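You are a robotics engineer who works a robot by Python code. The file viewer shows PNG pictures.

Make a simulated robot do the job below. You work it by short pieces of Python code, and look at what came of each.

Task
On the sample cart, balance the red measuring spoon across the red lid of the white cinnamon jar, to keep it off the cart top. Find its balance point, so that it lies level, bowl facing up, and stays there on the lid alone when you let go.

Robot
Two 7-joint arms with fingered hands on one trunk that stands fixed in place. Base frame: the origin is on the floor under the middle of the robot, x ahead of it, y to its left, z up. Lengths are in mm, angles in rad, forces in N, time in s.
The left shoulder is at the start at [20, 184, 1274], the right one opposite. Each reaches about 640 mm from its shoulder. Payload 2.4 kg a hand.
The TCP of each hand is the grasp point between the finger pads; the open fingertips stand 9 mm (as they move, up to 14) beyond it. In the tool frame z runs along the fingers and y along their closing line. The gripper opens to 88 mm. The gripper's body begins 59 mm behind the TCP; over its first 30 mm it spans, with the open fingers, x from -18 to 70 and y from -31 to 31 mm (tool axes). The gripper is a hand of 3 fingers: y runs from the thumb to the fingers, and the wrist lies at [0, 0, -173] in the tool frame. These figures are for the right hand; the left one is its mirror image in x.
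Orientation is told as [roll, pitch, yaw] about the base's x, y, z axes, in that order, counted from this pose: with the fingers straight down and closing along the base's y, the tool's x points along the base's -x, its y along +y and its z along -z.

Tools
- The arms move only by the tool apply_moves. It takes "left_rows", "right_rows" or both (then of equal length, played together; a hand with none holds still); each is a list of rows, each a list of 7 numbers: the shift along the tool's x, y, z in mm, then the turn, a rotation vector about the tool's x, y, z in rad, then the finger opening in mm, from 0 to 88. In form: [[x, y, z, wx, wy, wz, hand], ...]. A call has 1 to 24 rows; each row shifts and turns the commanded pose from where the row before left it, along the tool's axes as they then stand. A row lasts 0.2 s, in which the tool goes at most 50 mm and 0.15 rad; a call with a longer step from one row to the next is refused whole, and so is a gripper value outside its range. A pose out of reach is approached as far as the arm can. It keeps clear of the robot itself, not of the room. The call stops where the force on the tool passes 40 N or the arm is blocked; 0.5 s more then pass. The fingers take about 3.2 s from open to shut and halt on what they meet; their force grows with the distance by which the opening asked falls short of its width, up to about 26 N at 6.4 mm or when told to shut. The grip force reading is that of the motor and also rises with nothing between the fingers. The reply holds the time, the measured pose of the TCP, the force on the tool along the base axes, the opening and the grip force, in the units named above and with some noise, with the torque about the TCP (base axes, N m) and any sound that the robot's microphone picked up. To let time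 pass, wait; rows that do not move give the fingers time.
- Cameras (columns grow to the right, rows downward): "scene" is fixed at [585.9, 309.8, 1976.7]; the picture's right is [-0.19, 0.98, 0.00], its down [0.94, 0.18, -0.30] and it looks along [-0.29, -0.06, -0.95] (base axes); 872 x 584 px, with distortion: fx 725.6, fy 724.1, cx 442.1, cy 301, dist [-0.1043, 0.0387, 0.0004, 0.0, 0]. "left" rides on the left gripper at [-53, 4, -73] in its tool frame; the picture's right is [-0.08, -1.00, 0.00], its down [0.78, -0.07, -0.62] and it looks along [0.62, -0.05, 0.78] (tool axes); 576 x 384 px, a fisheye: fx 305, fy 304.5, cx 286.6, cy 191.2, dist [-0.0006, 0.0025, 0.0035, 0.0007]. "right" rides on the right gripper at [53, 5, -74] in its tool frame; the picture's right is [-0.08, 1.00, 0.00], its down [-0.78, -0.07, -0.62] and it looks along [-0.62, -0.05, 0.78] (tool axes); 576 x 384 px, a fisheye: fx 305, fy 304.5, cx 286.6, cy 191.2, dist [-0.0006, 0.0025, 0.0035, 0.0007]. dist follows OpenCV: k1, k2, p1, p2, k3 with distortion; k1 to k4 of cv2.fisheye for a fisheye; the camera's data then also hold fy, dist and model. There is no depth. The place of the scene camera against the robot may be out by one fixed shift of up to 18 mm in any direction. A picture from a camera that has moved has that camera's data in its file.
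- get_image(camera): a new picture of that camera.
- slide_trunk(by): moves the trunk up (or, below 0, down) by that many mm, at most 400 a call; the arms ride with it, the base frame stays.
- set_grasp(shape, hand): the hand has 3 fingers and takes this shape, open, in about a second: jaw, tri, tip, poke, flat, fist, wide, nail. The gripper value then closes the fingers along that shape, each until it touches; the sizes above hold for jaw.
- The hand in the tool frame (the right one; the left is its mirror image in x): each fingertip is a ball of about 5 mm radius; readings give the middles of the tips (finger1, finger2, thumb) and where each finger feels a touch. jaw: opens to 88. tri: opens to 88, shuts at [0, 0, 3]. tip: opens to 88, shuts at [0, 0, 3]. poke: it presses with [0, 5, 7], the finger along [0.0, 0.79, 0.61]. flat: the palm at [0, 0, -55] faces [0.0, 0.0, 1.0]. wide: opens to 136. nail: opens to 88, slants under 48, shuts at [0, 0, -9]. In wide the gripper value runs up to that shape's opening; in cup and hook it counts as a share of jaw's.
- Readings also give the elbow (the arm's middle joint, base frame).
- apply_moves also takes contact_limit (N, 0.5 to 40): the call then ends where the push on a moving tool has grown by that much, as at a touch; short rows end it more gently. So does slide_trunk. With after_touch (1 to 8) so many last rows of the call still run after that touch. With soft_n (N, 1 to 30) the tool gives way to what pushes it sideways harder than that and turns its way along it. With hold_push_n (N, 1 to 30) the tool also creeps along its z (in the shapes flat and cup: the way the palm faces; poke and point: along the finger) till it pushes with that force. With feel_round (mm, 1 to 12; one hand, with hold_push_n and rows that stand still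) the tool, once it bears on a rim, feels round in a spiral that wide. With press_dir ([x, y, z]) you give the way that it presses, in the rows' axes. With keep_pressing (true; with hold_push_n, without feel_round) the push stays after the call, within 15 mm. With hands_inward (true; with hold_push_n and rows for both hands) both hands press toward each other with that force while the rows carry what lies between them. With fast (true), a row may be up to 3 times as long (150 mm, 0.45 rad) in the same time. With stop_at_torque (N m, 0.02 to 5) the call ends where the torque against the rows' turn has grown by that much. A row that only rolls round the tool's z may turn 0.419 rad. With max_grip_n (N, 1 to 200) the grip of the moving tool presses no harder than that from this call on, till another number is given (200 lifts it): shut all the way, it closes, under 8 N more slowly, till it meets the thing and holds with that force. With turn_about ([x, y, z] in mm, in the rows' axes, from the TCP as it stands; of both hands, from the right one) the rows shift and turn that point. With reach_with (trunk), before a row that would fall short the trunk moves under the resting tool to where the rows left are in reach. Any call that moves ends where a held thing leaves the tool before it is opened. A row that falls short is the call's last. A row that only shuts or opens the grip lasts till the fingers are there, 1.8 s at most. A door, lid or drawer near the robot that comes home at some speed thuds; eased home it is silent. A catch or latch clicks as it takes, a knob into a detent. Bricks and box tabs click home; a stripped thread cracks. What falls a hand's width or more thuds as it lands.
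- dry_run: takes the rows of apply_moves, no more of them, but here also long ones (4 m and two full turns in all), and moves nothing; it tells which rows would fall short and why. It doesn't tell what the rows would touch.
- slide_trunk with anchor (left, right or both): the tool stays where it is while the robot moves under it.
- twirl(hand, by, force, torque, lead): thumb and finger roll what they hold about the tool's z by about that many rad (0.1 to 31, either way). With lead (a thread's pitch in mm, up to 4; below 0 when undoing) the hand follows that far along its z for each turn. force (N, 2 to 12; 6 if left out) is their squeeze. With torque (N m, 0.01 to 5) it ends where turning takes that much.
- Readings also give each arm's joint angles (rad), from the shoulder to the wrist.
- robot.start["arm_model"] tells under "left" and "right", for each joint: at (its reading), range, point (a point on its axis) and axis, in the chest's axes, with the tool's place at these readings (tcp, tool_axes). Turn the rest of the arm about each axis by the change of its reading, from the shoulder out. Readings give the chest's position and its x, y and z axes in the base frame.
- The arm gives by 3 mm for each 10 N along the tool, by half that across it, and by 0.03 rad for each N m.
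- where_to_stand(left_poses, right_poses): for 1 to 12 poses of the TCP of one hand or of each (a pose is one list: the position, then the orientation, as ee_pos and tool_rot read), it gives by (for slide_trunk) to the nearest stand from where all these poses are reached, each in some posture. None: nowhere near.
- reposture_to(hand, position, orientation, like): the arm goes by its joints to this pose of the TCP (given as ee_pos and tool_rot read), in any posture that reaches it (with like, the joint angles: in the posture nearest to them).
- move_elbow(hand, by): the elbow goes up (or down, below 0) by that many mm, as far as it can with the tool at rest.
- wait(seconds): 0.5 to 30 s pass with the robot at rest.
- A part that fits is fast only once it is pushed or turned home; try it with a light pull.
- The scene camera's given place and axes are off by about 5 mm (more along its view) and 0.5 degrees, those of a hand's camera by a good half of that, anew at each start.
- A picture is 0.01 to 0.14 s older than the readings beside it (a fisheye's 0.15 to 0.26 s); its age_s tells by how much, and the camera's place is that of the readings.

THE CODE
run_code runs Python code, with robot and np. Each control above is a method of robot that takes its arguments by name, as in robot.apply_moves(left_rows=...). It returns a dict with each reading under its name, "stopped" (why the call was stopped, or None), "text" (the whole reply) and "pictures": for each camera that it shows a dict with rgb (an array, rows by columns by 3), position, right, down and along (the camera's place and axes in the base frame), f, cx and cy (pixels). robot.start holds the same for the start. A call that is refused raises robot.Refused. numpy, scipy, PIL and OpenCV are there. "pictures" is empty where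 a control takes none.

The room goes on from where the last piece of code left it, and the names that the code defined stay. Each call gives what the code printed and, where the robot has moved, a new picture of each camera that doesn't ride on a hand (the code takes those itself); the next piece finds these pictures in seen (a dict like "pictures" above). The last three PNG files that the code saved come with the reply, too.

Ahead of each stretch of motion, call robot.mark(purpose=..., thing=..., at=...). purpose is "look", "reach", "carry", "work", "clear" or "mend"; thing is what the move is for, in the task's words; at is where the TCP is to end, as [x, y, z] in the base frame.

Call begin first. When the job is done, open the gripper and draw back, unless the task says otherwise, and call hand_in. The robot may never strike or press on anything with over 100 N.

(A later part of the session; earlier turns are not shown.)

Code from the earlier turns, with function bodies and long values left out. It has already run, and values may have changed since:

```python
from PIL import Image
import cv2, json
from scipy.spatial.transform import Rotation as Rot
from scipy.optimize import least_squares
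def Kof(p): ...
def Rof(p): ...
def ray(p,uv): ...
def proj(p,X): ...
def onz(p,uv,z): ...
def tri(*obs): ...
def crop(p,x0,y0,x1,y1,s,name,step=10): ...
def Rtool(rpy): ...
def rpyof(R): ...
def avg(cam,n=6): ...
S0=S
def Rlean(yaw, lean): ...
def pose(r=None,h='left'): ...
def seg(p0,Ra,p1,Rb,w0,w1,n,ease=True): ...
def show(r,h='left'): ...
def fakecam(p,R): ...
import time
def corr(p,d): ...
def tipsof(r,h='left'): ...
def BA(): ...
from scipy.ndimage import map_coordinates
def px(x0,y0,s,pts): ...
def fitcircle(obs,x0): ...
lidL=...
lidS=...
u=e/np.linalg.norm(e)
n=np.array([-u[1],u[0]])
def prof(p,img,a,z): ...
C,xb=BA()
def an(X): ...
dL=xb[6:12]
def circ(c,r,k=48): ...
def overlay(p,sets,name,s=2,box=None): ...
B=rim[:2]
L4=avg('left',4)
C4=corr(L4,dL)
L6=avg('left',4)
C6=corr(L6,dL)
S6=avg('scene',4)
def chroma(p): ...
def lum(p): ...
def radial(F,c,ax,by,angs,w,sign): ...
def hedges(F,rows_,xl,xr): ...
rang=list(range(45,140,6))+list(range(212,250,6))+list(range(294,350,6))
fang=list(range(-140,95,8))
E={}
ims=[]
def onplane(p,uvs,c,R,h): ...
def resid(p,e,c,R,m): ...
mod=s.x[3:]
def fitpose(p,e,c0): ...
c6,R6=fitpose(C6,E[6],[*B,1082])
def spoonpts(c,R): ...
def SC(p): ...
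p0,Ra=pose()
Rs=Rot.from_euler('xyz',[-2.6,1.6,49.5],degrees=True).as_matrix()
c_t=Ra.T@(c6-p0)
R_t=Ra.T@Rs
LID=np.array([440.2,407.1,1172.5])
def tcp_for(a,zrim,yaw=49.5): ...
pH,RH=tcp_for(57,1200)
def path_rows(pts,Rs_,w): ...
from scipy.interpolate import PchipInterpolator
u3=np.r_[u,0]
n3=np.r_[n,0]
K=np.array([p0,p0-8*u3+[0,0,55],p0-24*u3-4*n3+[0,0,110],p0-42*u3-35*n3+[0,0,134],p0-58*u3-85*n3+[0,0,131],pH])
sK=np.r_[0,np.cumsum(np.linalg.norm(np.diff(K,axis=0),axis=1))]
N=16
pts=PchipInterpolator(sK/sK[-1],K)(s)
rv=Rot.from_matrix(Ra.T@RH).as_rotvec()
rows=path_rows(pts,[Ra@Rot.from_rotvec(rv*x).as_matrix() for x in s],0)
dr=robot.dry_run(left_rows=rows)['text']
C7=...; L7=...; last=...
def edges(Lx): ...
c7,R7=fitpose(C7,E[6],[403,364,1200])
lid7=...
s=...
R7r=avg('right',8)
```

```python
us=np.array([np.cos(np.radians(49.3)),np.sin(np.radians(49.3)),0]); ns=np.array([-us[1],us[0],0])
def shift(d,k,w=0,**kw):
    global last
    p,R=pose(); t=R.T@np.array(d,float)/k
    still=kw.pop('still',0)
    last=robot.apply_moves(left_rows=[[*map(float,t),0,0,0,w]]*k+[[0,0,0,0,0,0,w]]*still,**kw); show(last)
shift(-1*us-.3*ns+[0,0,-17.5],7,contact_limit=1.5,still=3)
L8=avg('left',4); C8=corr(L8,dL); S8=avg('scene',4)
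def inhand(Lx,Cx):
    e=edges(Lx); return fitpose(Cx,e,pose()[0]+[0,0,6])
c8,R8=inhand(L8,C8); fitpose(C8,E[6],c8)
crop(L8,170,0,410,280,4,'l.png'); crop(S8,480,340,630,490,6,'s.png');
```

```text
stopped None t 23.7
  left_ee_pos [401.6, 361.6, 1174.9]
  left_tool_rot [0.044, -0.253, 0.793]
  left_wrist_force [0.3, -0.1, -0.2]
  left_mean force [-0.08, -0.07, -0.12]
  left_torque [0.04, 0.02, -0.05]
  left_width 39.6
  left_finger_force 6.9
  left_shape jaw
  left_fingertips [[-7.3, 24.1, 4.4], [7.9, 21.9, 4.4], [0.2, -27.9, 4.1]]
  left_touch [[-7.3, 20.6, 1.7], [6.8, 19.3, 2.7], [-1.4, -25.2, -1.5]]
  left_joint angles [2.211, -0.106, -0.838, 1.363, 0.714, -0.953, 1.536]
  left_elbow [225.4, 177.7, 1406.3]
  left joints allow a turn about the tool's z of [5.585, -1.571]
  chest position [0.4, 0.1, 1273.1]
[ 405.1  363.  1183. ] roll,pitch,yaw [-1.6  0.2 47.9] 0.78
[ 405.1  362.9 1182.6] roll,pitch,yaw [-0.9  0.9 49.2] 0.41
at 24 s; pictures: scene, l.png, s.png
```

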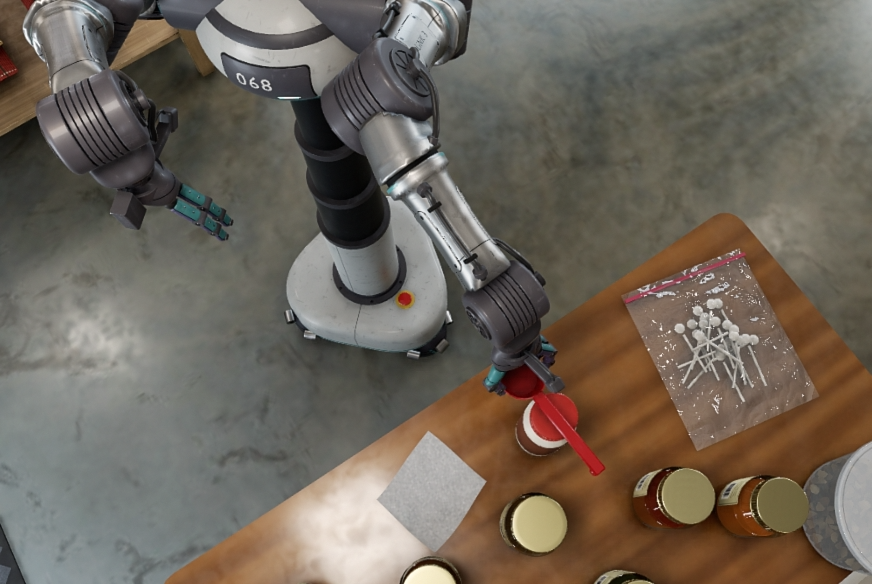

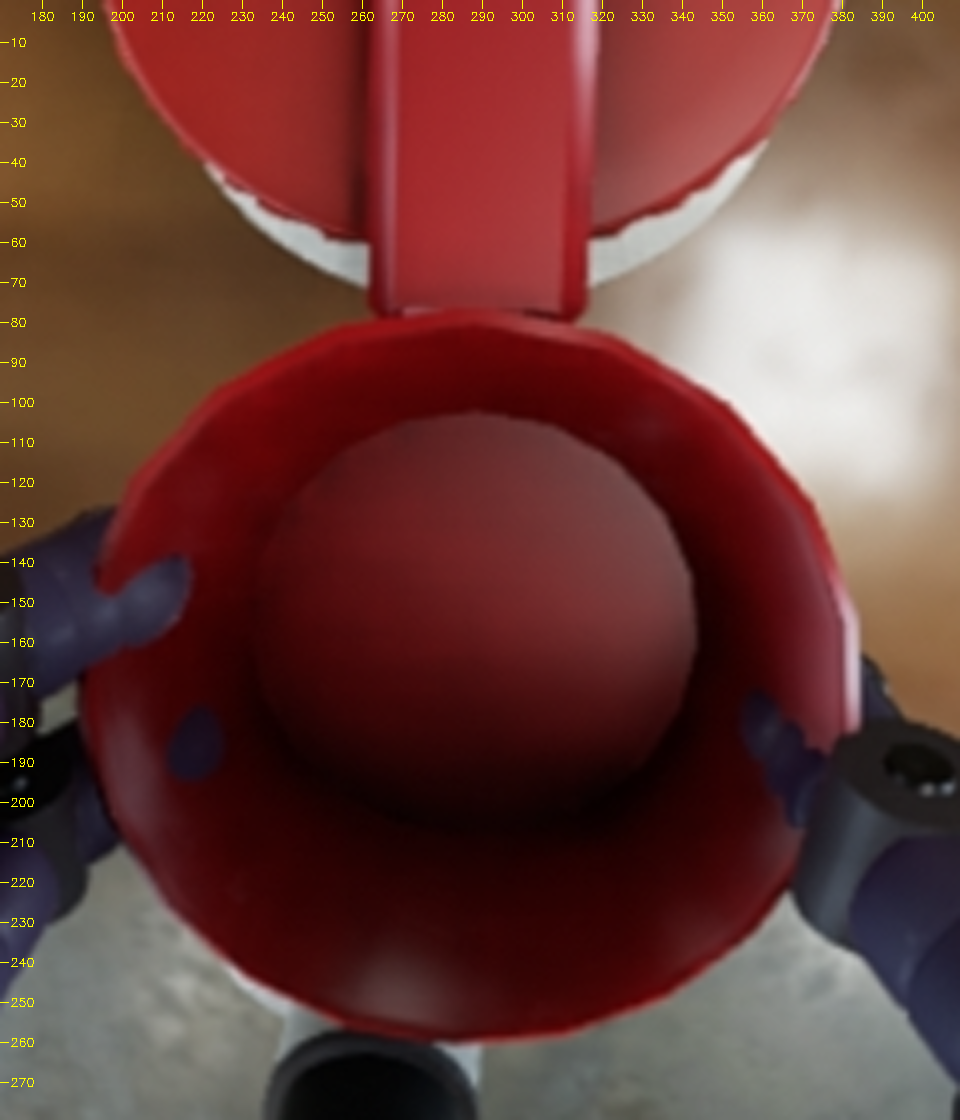

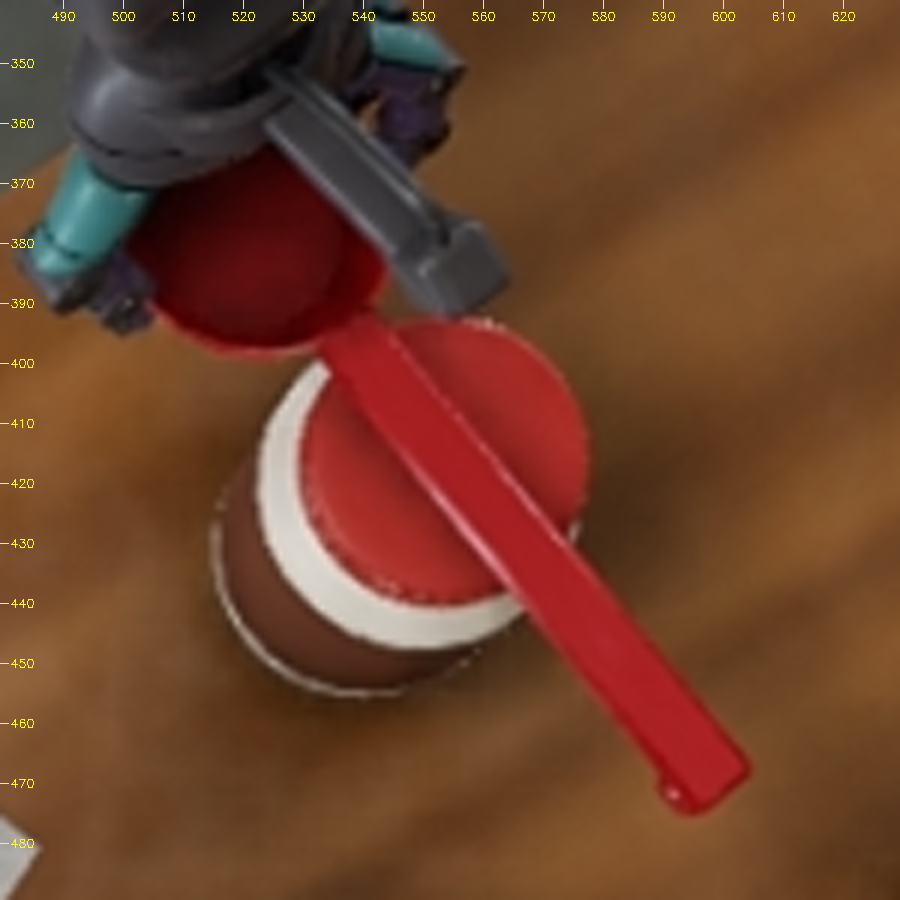

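```python
shift(0.5*ns+[0,0,-2.0],4,contact_limit=1.0,still=4)
L9=avg('left',4); C9=corr(L9,dL); S9=avg('scene',4)
a=crop(L8,170,0,410,280,3,'l.png'); b=crop(L9,170,0,410,280,3,'l.png'); Image.fromarray(np.hstack([a,b])).save('l.png'); crop(S9,480,340,630,490,6,'s.png');
```

```text
stopped None t 25.5
  left_ee_pos [401.8, 363.4, 1172.1]
  left_tool_rot [0.044, -0.253, 0.793]
  left_wrist_force [0.3, 0.1, 0.1]
  left_mean force [-0.16, 0.21, -0.08]
  left_torque [-0.01, 0.0, 0.01]
  left_width 39.6
  left_finger_force 7.0
  left_shape jaw
  left_fingertips [[-7.3, 24.1, 4.4], [7.9, 21.9, 4.4], [0.2, -27.9, 4.1]]
  left_touch [[-7.6, 21.1, 1.4], [6.1, 19.1, 3.7], [-0.5, -25.0, -3.4]]
  left_joint angles [2.208, -0.106, -0.834, 1.367, 0.717, -0.944, 1.534]
  left_elbow [222.3, 176.0, 1400.5]
  left joints allow a turn about the tool's z of [5.585, -1.571]
  chest position [0.4, 0.1, 1273.1]
at 26 s; pictures: scene, l.png, s.png
```

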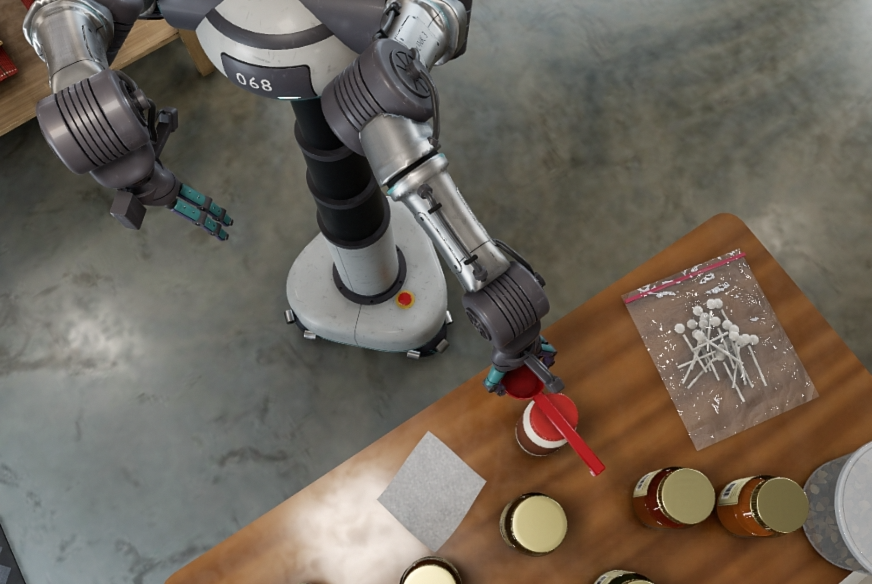

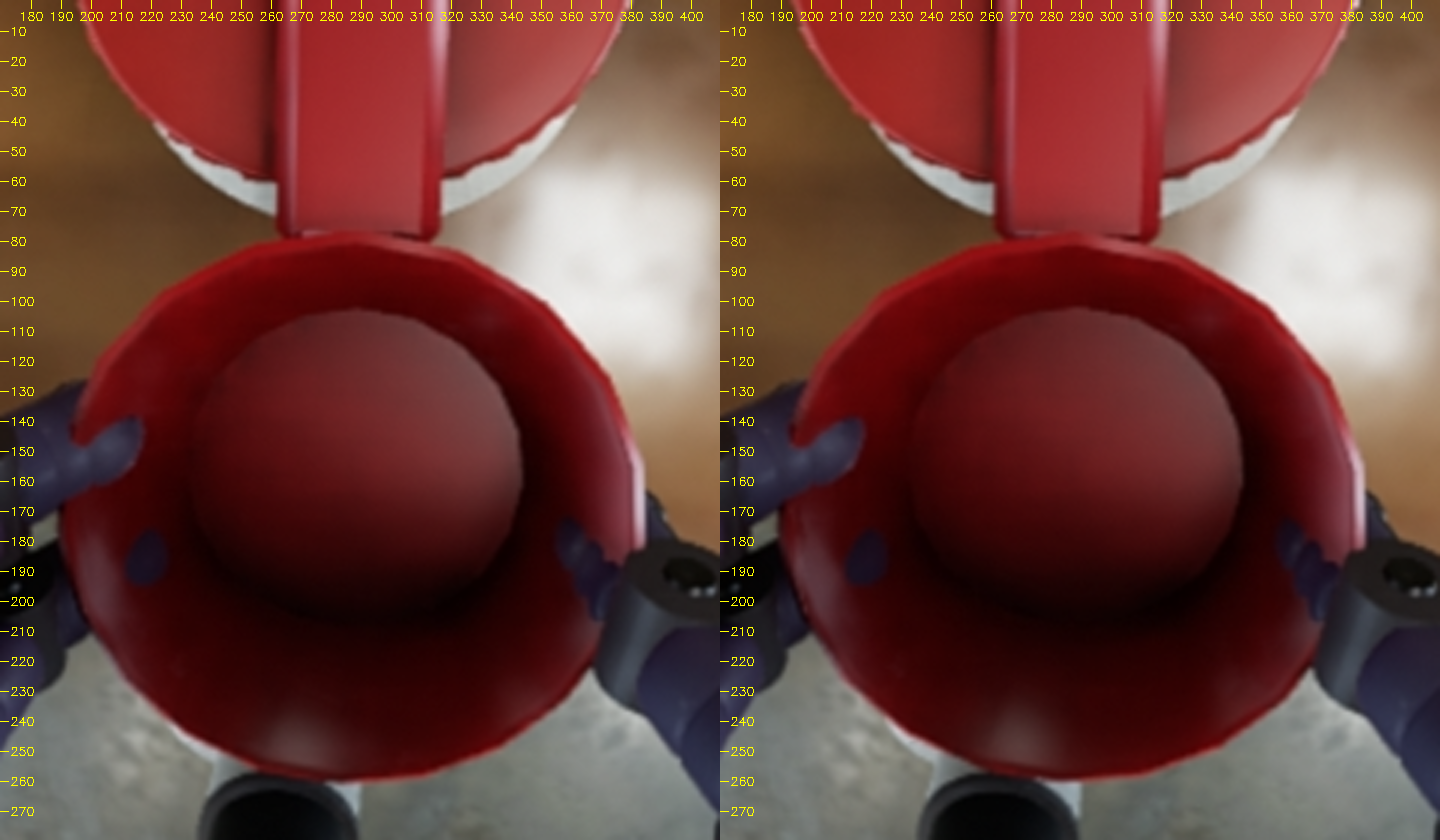

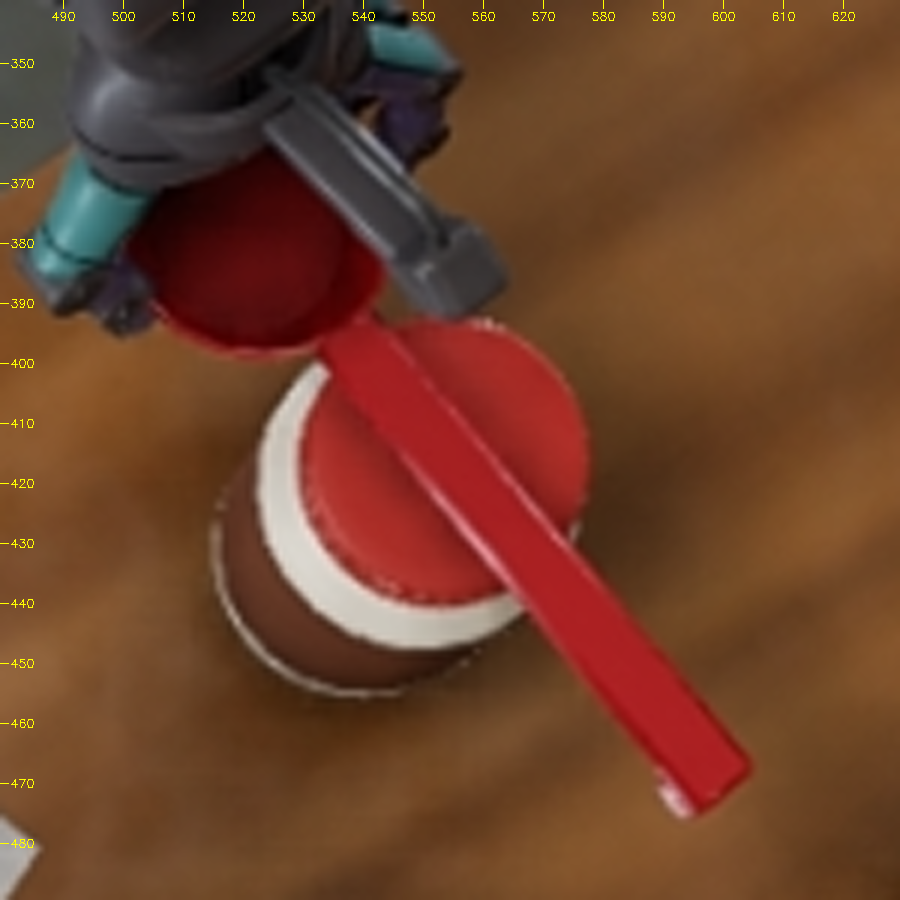

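```python
def gray(p): return cv2.GaussianBlur(p['rgb'].astype(np.float32).sum(2),(0,0),.7)
def flow(pa,pb,box):
    A_,B_=gray(pa),gray(pb); x0,y0,x1,y1=box; Y,X=np.mgrid[y0:y1,x0:x1]; a=A_[y0:y1,x0:x1]
    s=least_squares(lambda x:(map_coordinates(B_,[Y+x[1],X+x[0]],order=3,output=float)*x[2]+x[3]-a).ravel(),[0.01,0.01,1,0.01],diff_step=1e-2,x_scale='jac')
    return s.x[:2].round(2)
def rel(pa,pb):
    ea,eb=edges(pa),edges(pb); out=[]
    for k,c in((0,(286.5,168.5)),(1,(288,156))):
        d=ea[k]-c; rr=np.linalg.norm(d,axis=1); dr=np.linalg.norm(eb[k]-c,axis=1)-rr
        s=least_squares(lambda x:(d/rr[:,None])@x[:2]+x[2]-dr,[0,0,0],loss='soft_l1',f_scale=.2); out.append(s.x.round(2))
    return out
print('7->8',rel(L7,L8)); print('8->9',rel(L8,L9))
for bx in [(595,458,612,478),(505,392,532,402),(545,380,568,392),(560,425,580,445)]: print(bx,flow(S8,S9,bx))
print(C8['position'],C9['position'])
```

```text
7->8 [array([-0.01, -0.05,  0.03]), array([0.  , 0.05, 0.05])]
8->9 [array([ 0.09, -0.03, -0.32]), array([ 0.2 , -0.72, -0.23])]
(595, 458, 612, 478) [ 0.44 -0.33]
(505, 392, 532, 402) [-0.06  0.2 ]
(545, 380, 568, 392) [-0.18  0.38]
(560, 425, 580, 445) [-0.01 -0.04]
[ 425.33318005  384.12949733 1257.64954158] [ 425.33058018  384.83343329 1254.64519799]
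at 26 s; pictures: none, as the robot has not moved
```

```python
robot.mark(purpose='clear',thing='red measuring spoon',at=pose()[0].tolist())
last=robot.apply_moves(left_rows=[[0,0,0,0,0,0,w] for w in (39,42.1,42.1,45.2,45.2,48.3,51.4,54.5,54.5,54.5)]); show(last)
time.sleep(.4)
L10=avg('left',4); C10=corr(L10,dL); S10=avg('scene',4)
crop(L10,130,0,450,290,3,'l.png'); crop(S10,480,340,630,490,6,'s.png');
```

```text
stopped None t 27.9
  left_ee_pos [401.8, 363.5, 1172.1]
  left_tool_rot [0.044, -0.253, 0.793]
  left_wrist_force [0.1, -0.1, -0.2]
  left_mean force [0.08, 0.03, 0.14]
  left_torque [0.06, 0.03, 0.02]
  left_width 53.6
  left_finger_force 0.0
  left_shape jaw
  left_fingertips [[-7.6, 31.8, 3.8], [8.7, 33.1, 3.8], [0.2, -32.9, 3.9]]
  left_joint angles [2.208, -0.106, -0.834, 1.367, 0.717, -0.944, 1.534]
  left_elbow [222.3, 176.0, 1400.5]
  left joints allow a turn about the tool's z of [5.585, -1.571]
  chest position [0.4, 0.1, 1273.1]
at 28 s; pictures: scene, l.png, s.png
```

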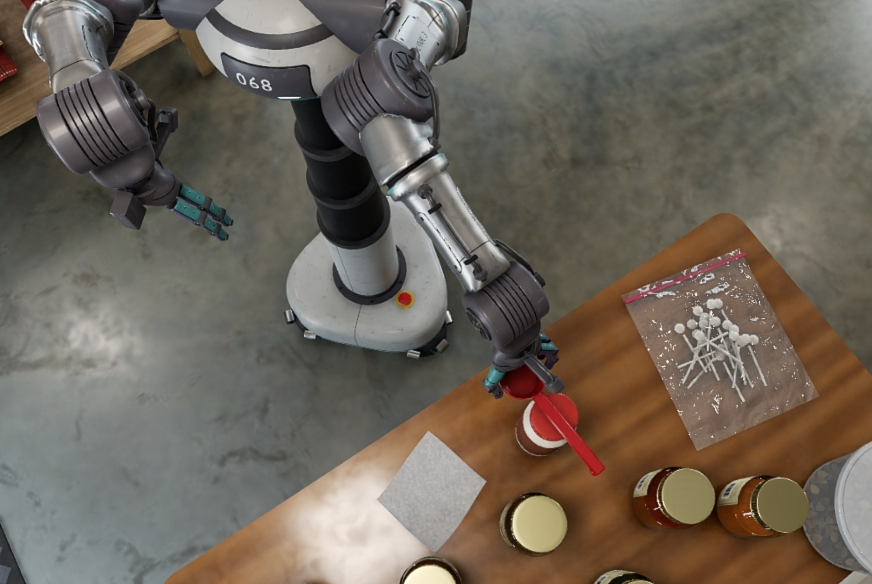

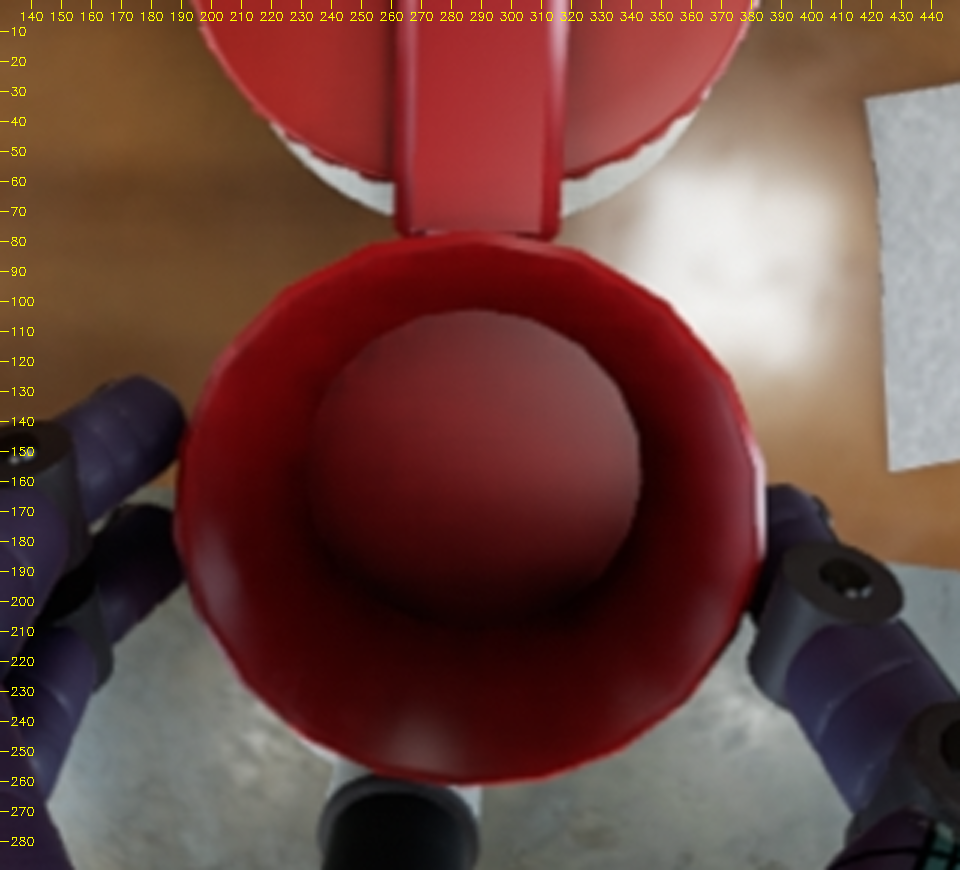

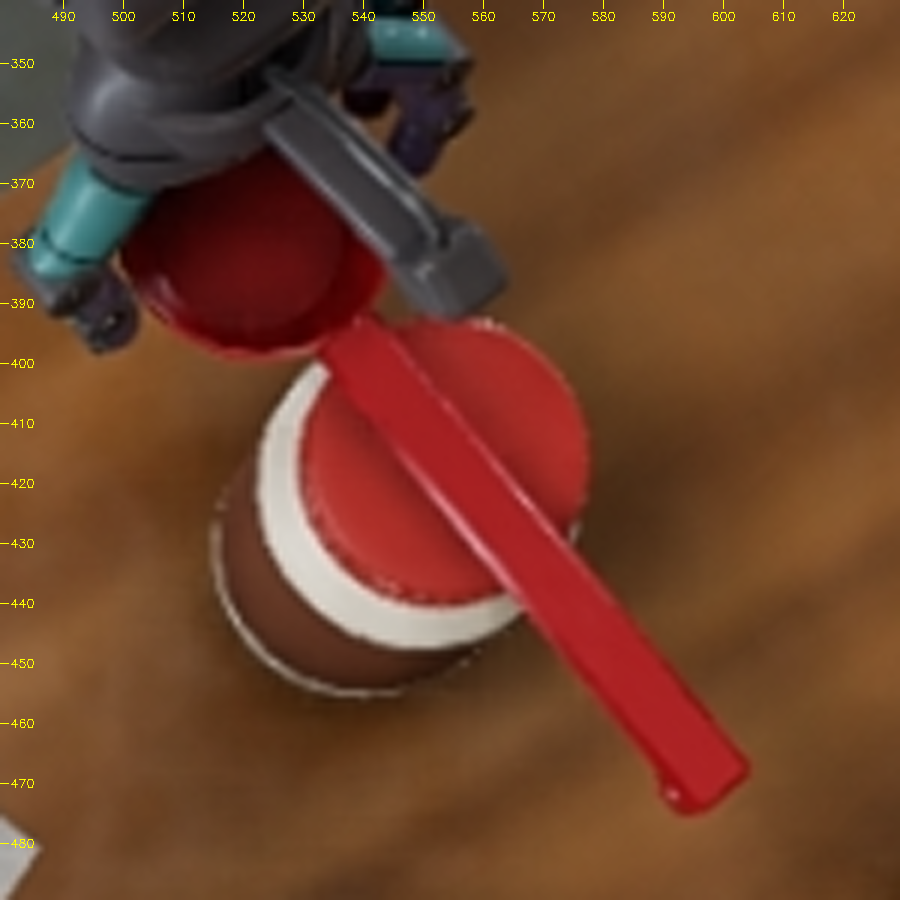

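```python
p0,Ra=pose(); F=p0-55*us+[0,0,115]
robot.mark(purpose='clear',thing='red measuring spoon',at=F.tolist())
rows=[[0,0,0,0,0,0,74]]+seg(p0,Ra,F,Ra,76,88,8)
print(robot.dry_run(left_rows=rows)['text'])
last=robot.apply_moves(left_rows=rows); show(last)
S11=avg('scene',4)
last=robot.wait(seconds=3); print([ (k,v) for k,v in last.items() if 'sound' in k])
S12=avg('scene',4); L12=avg('left',2)
for bx in [(585,455,612,480),(495,350,550,402),(560,425,580,445)]: print(bx,flow(S11,S12,bx))
print('jar',flow(S0,S12,(510,425,555,460)),'salsa',flow(S0,S12,(628,475,718,532)))
crop(S12,480,340,630,490,6,'s.png'); Image.fromarray(L12['rgb']).resize((1152,768),Image.LANCZOS).save('l.png')
```

```text
every row is in reach
left fingertips at the last pose, as now bent (base frame): [[348.0, 349.0, 1287.0], [337.0, 339.0, 1283.0], [390.0, 299.0, 1283.0]]
stopped None t 30.7
  left_ee_pos [365.3, 319.3, 1287.3]
  left_tool_rot [0.044, -0.253, 0.793]
  left_wrist_force [-0.3, 0.8, 0.0]
  left_torque [0.0, -0.02, 0.0]
  left_width 87.6
  left_finger_force 0.1
  left_shape jaw
  left_fingertips [[-8.9, 49.4, 3.0], [8.1, 49.4, 2.6], [0.8, -50.6, 3.6]]
  left_joint angles [2.505, -0.284, -0.902, 1.436, 0.607, -1.23, 1.585]
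  left_elbow [173.2, 136.1, 1452.5]
  left joints allow a turn about the tool's z of [5.585, -1.571]
  chest position [0.3, 0.0, 1273.1]
[]
(585, 455, 612, 480) [-0.01 -0.  ]
(495, 350, 550, 402) [-0. -0.]
(560, 425, 580, 445) [ 0.01 -0.  ]
jar [-0.02 -0.  ] salsa [-0. -0.]
at 34 s; pictures: scene, s.png, l.png
```

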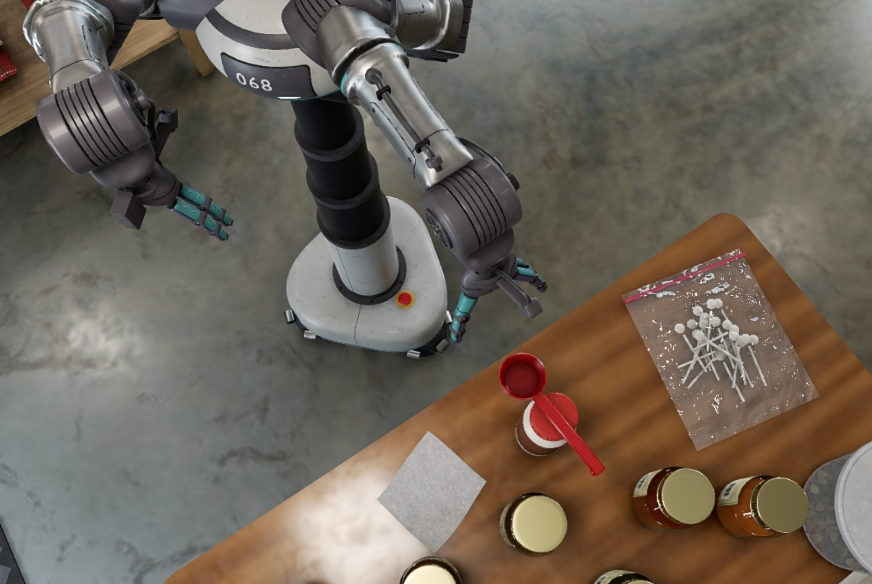

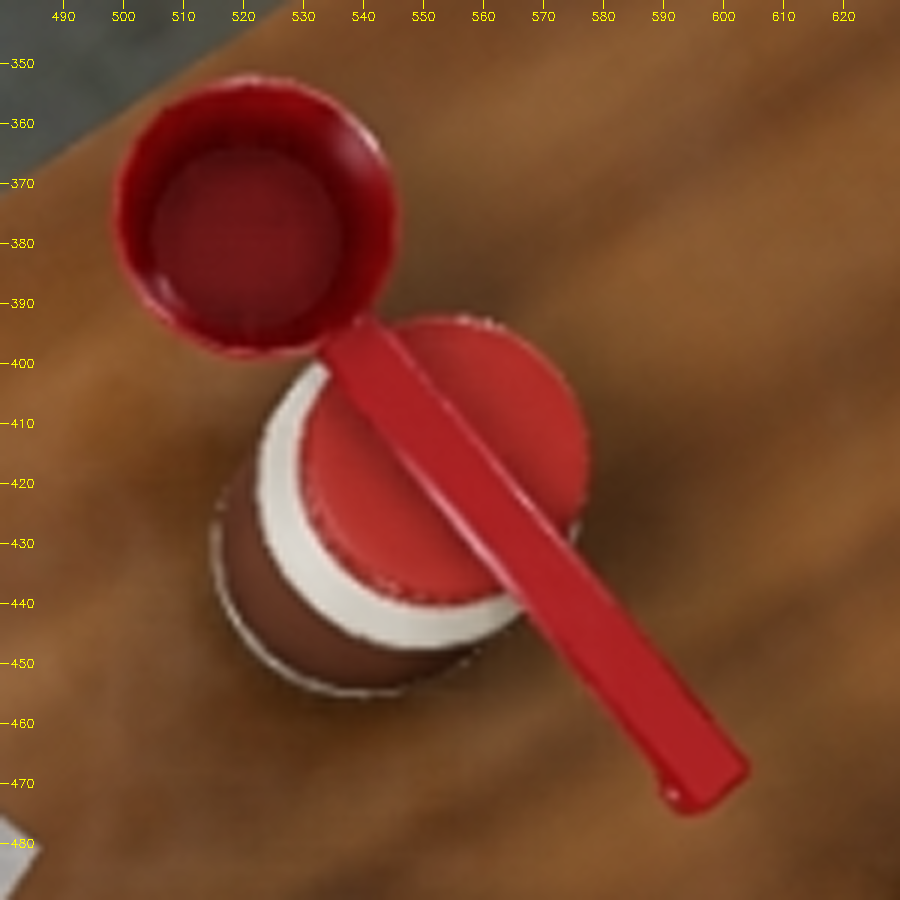

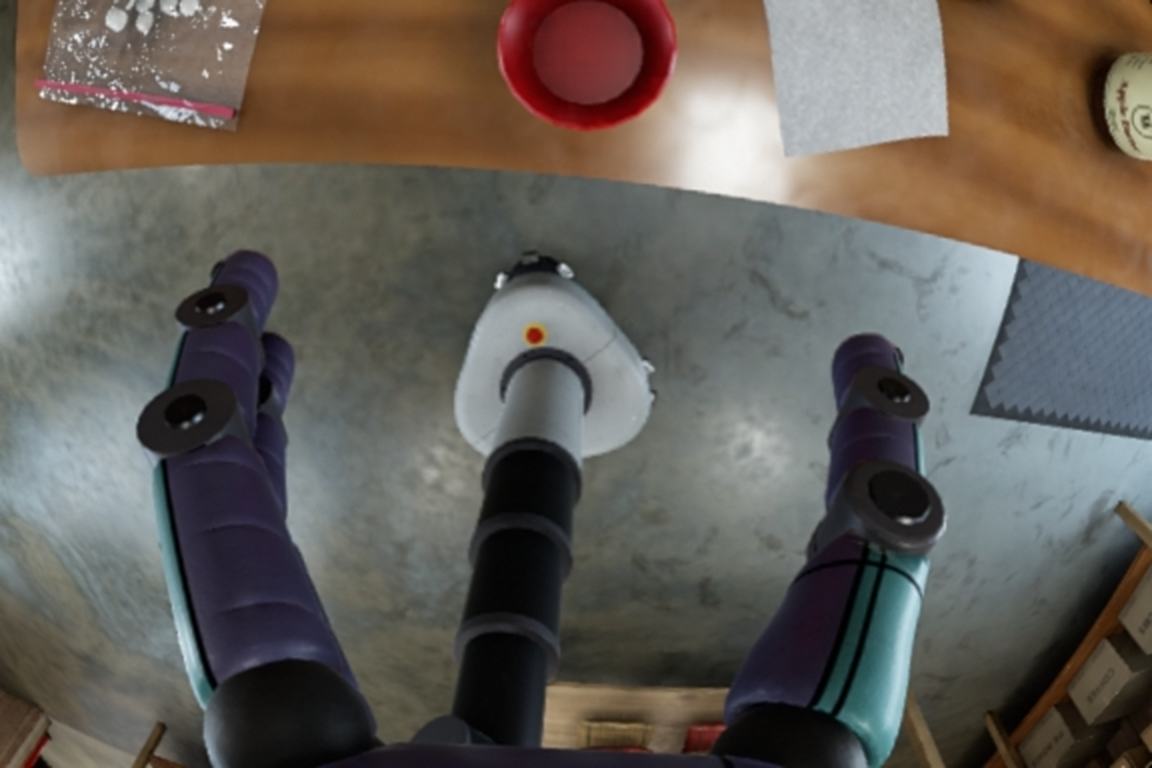

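Request:
hand_in()

```text
Handed in.
```

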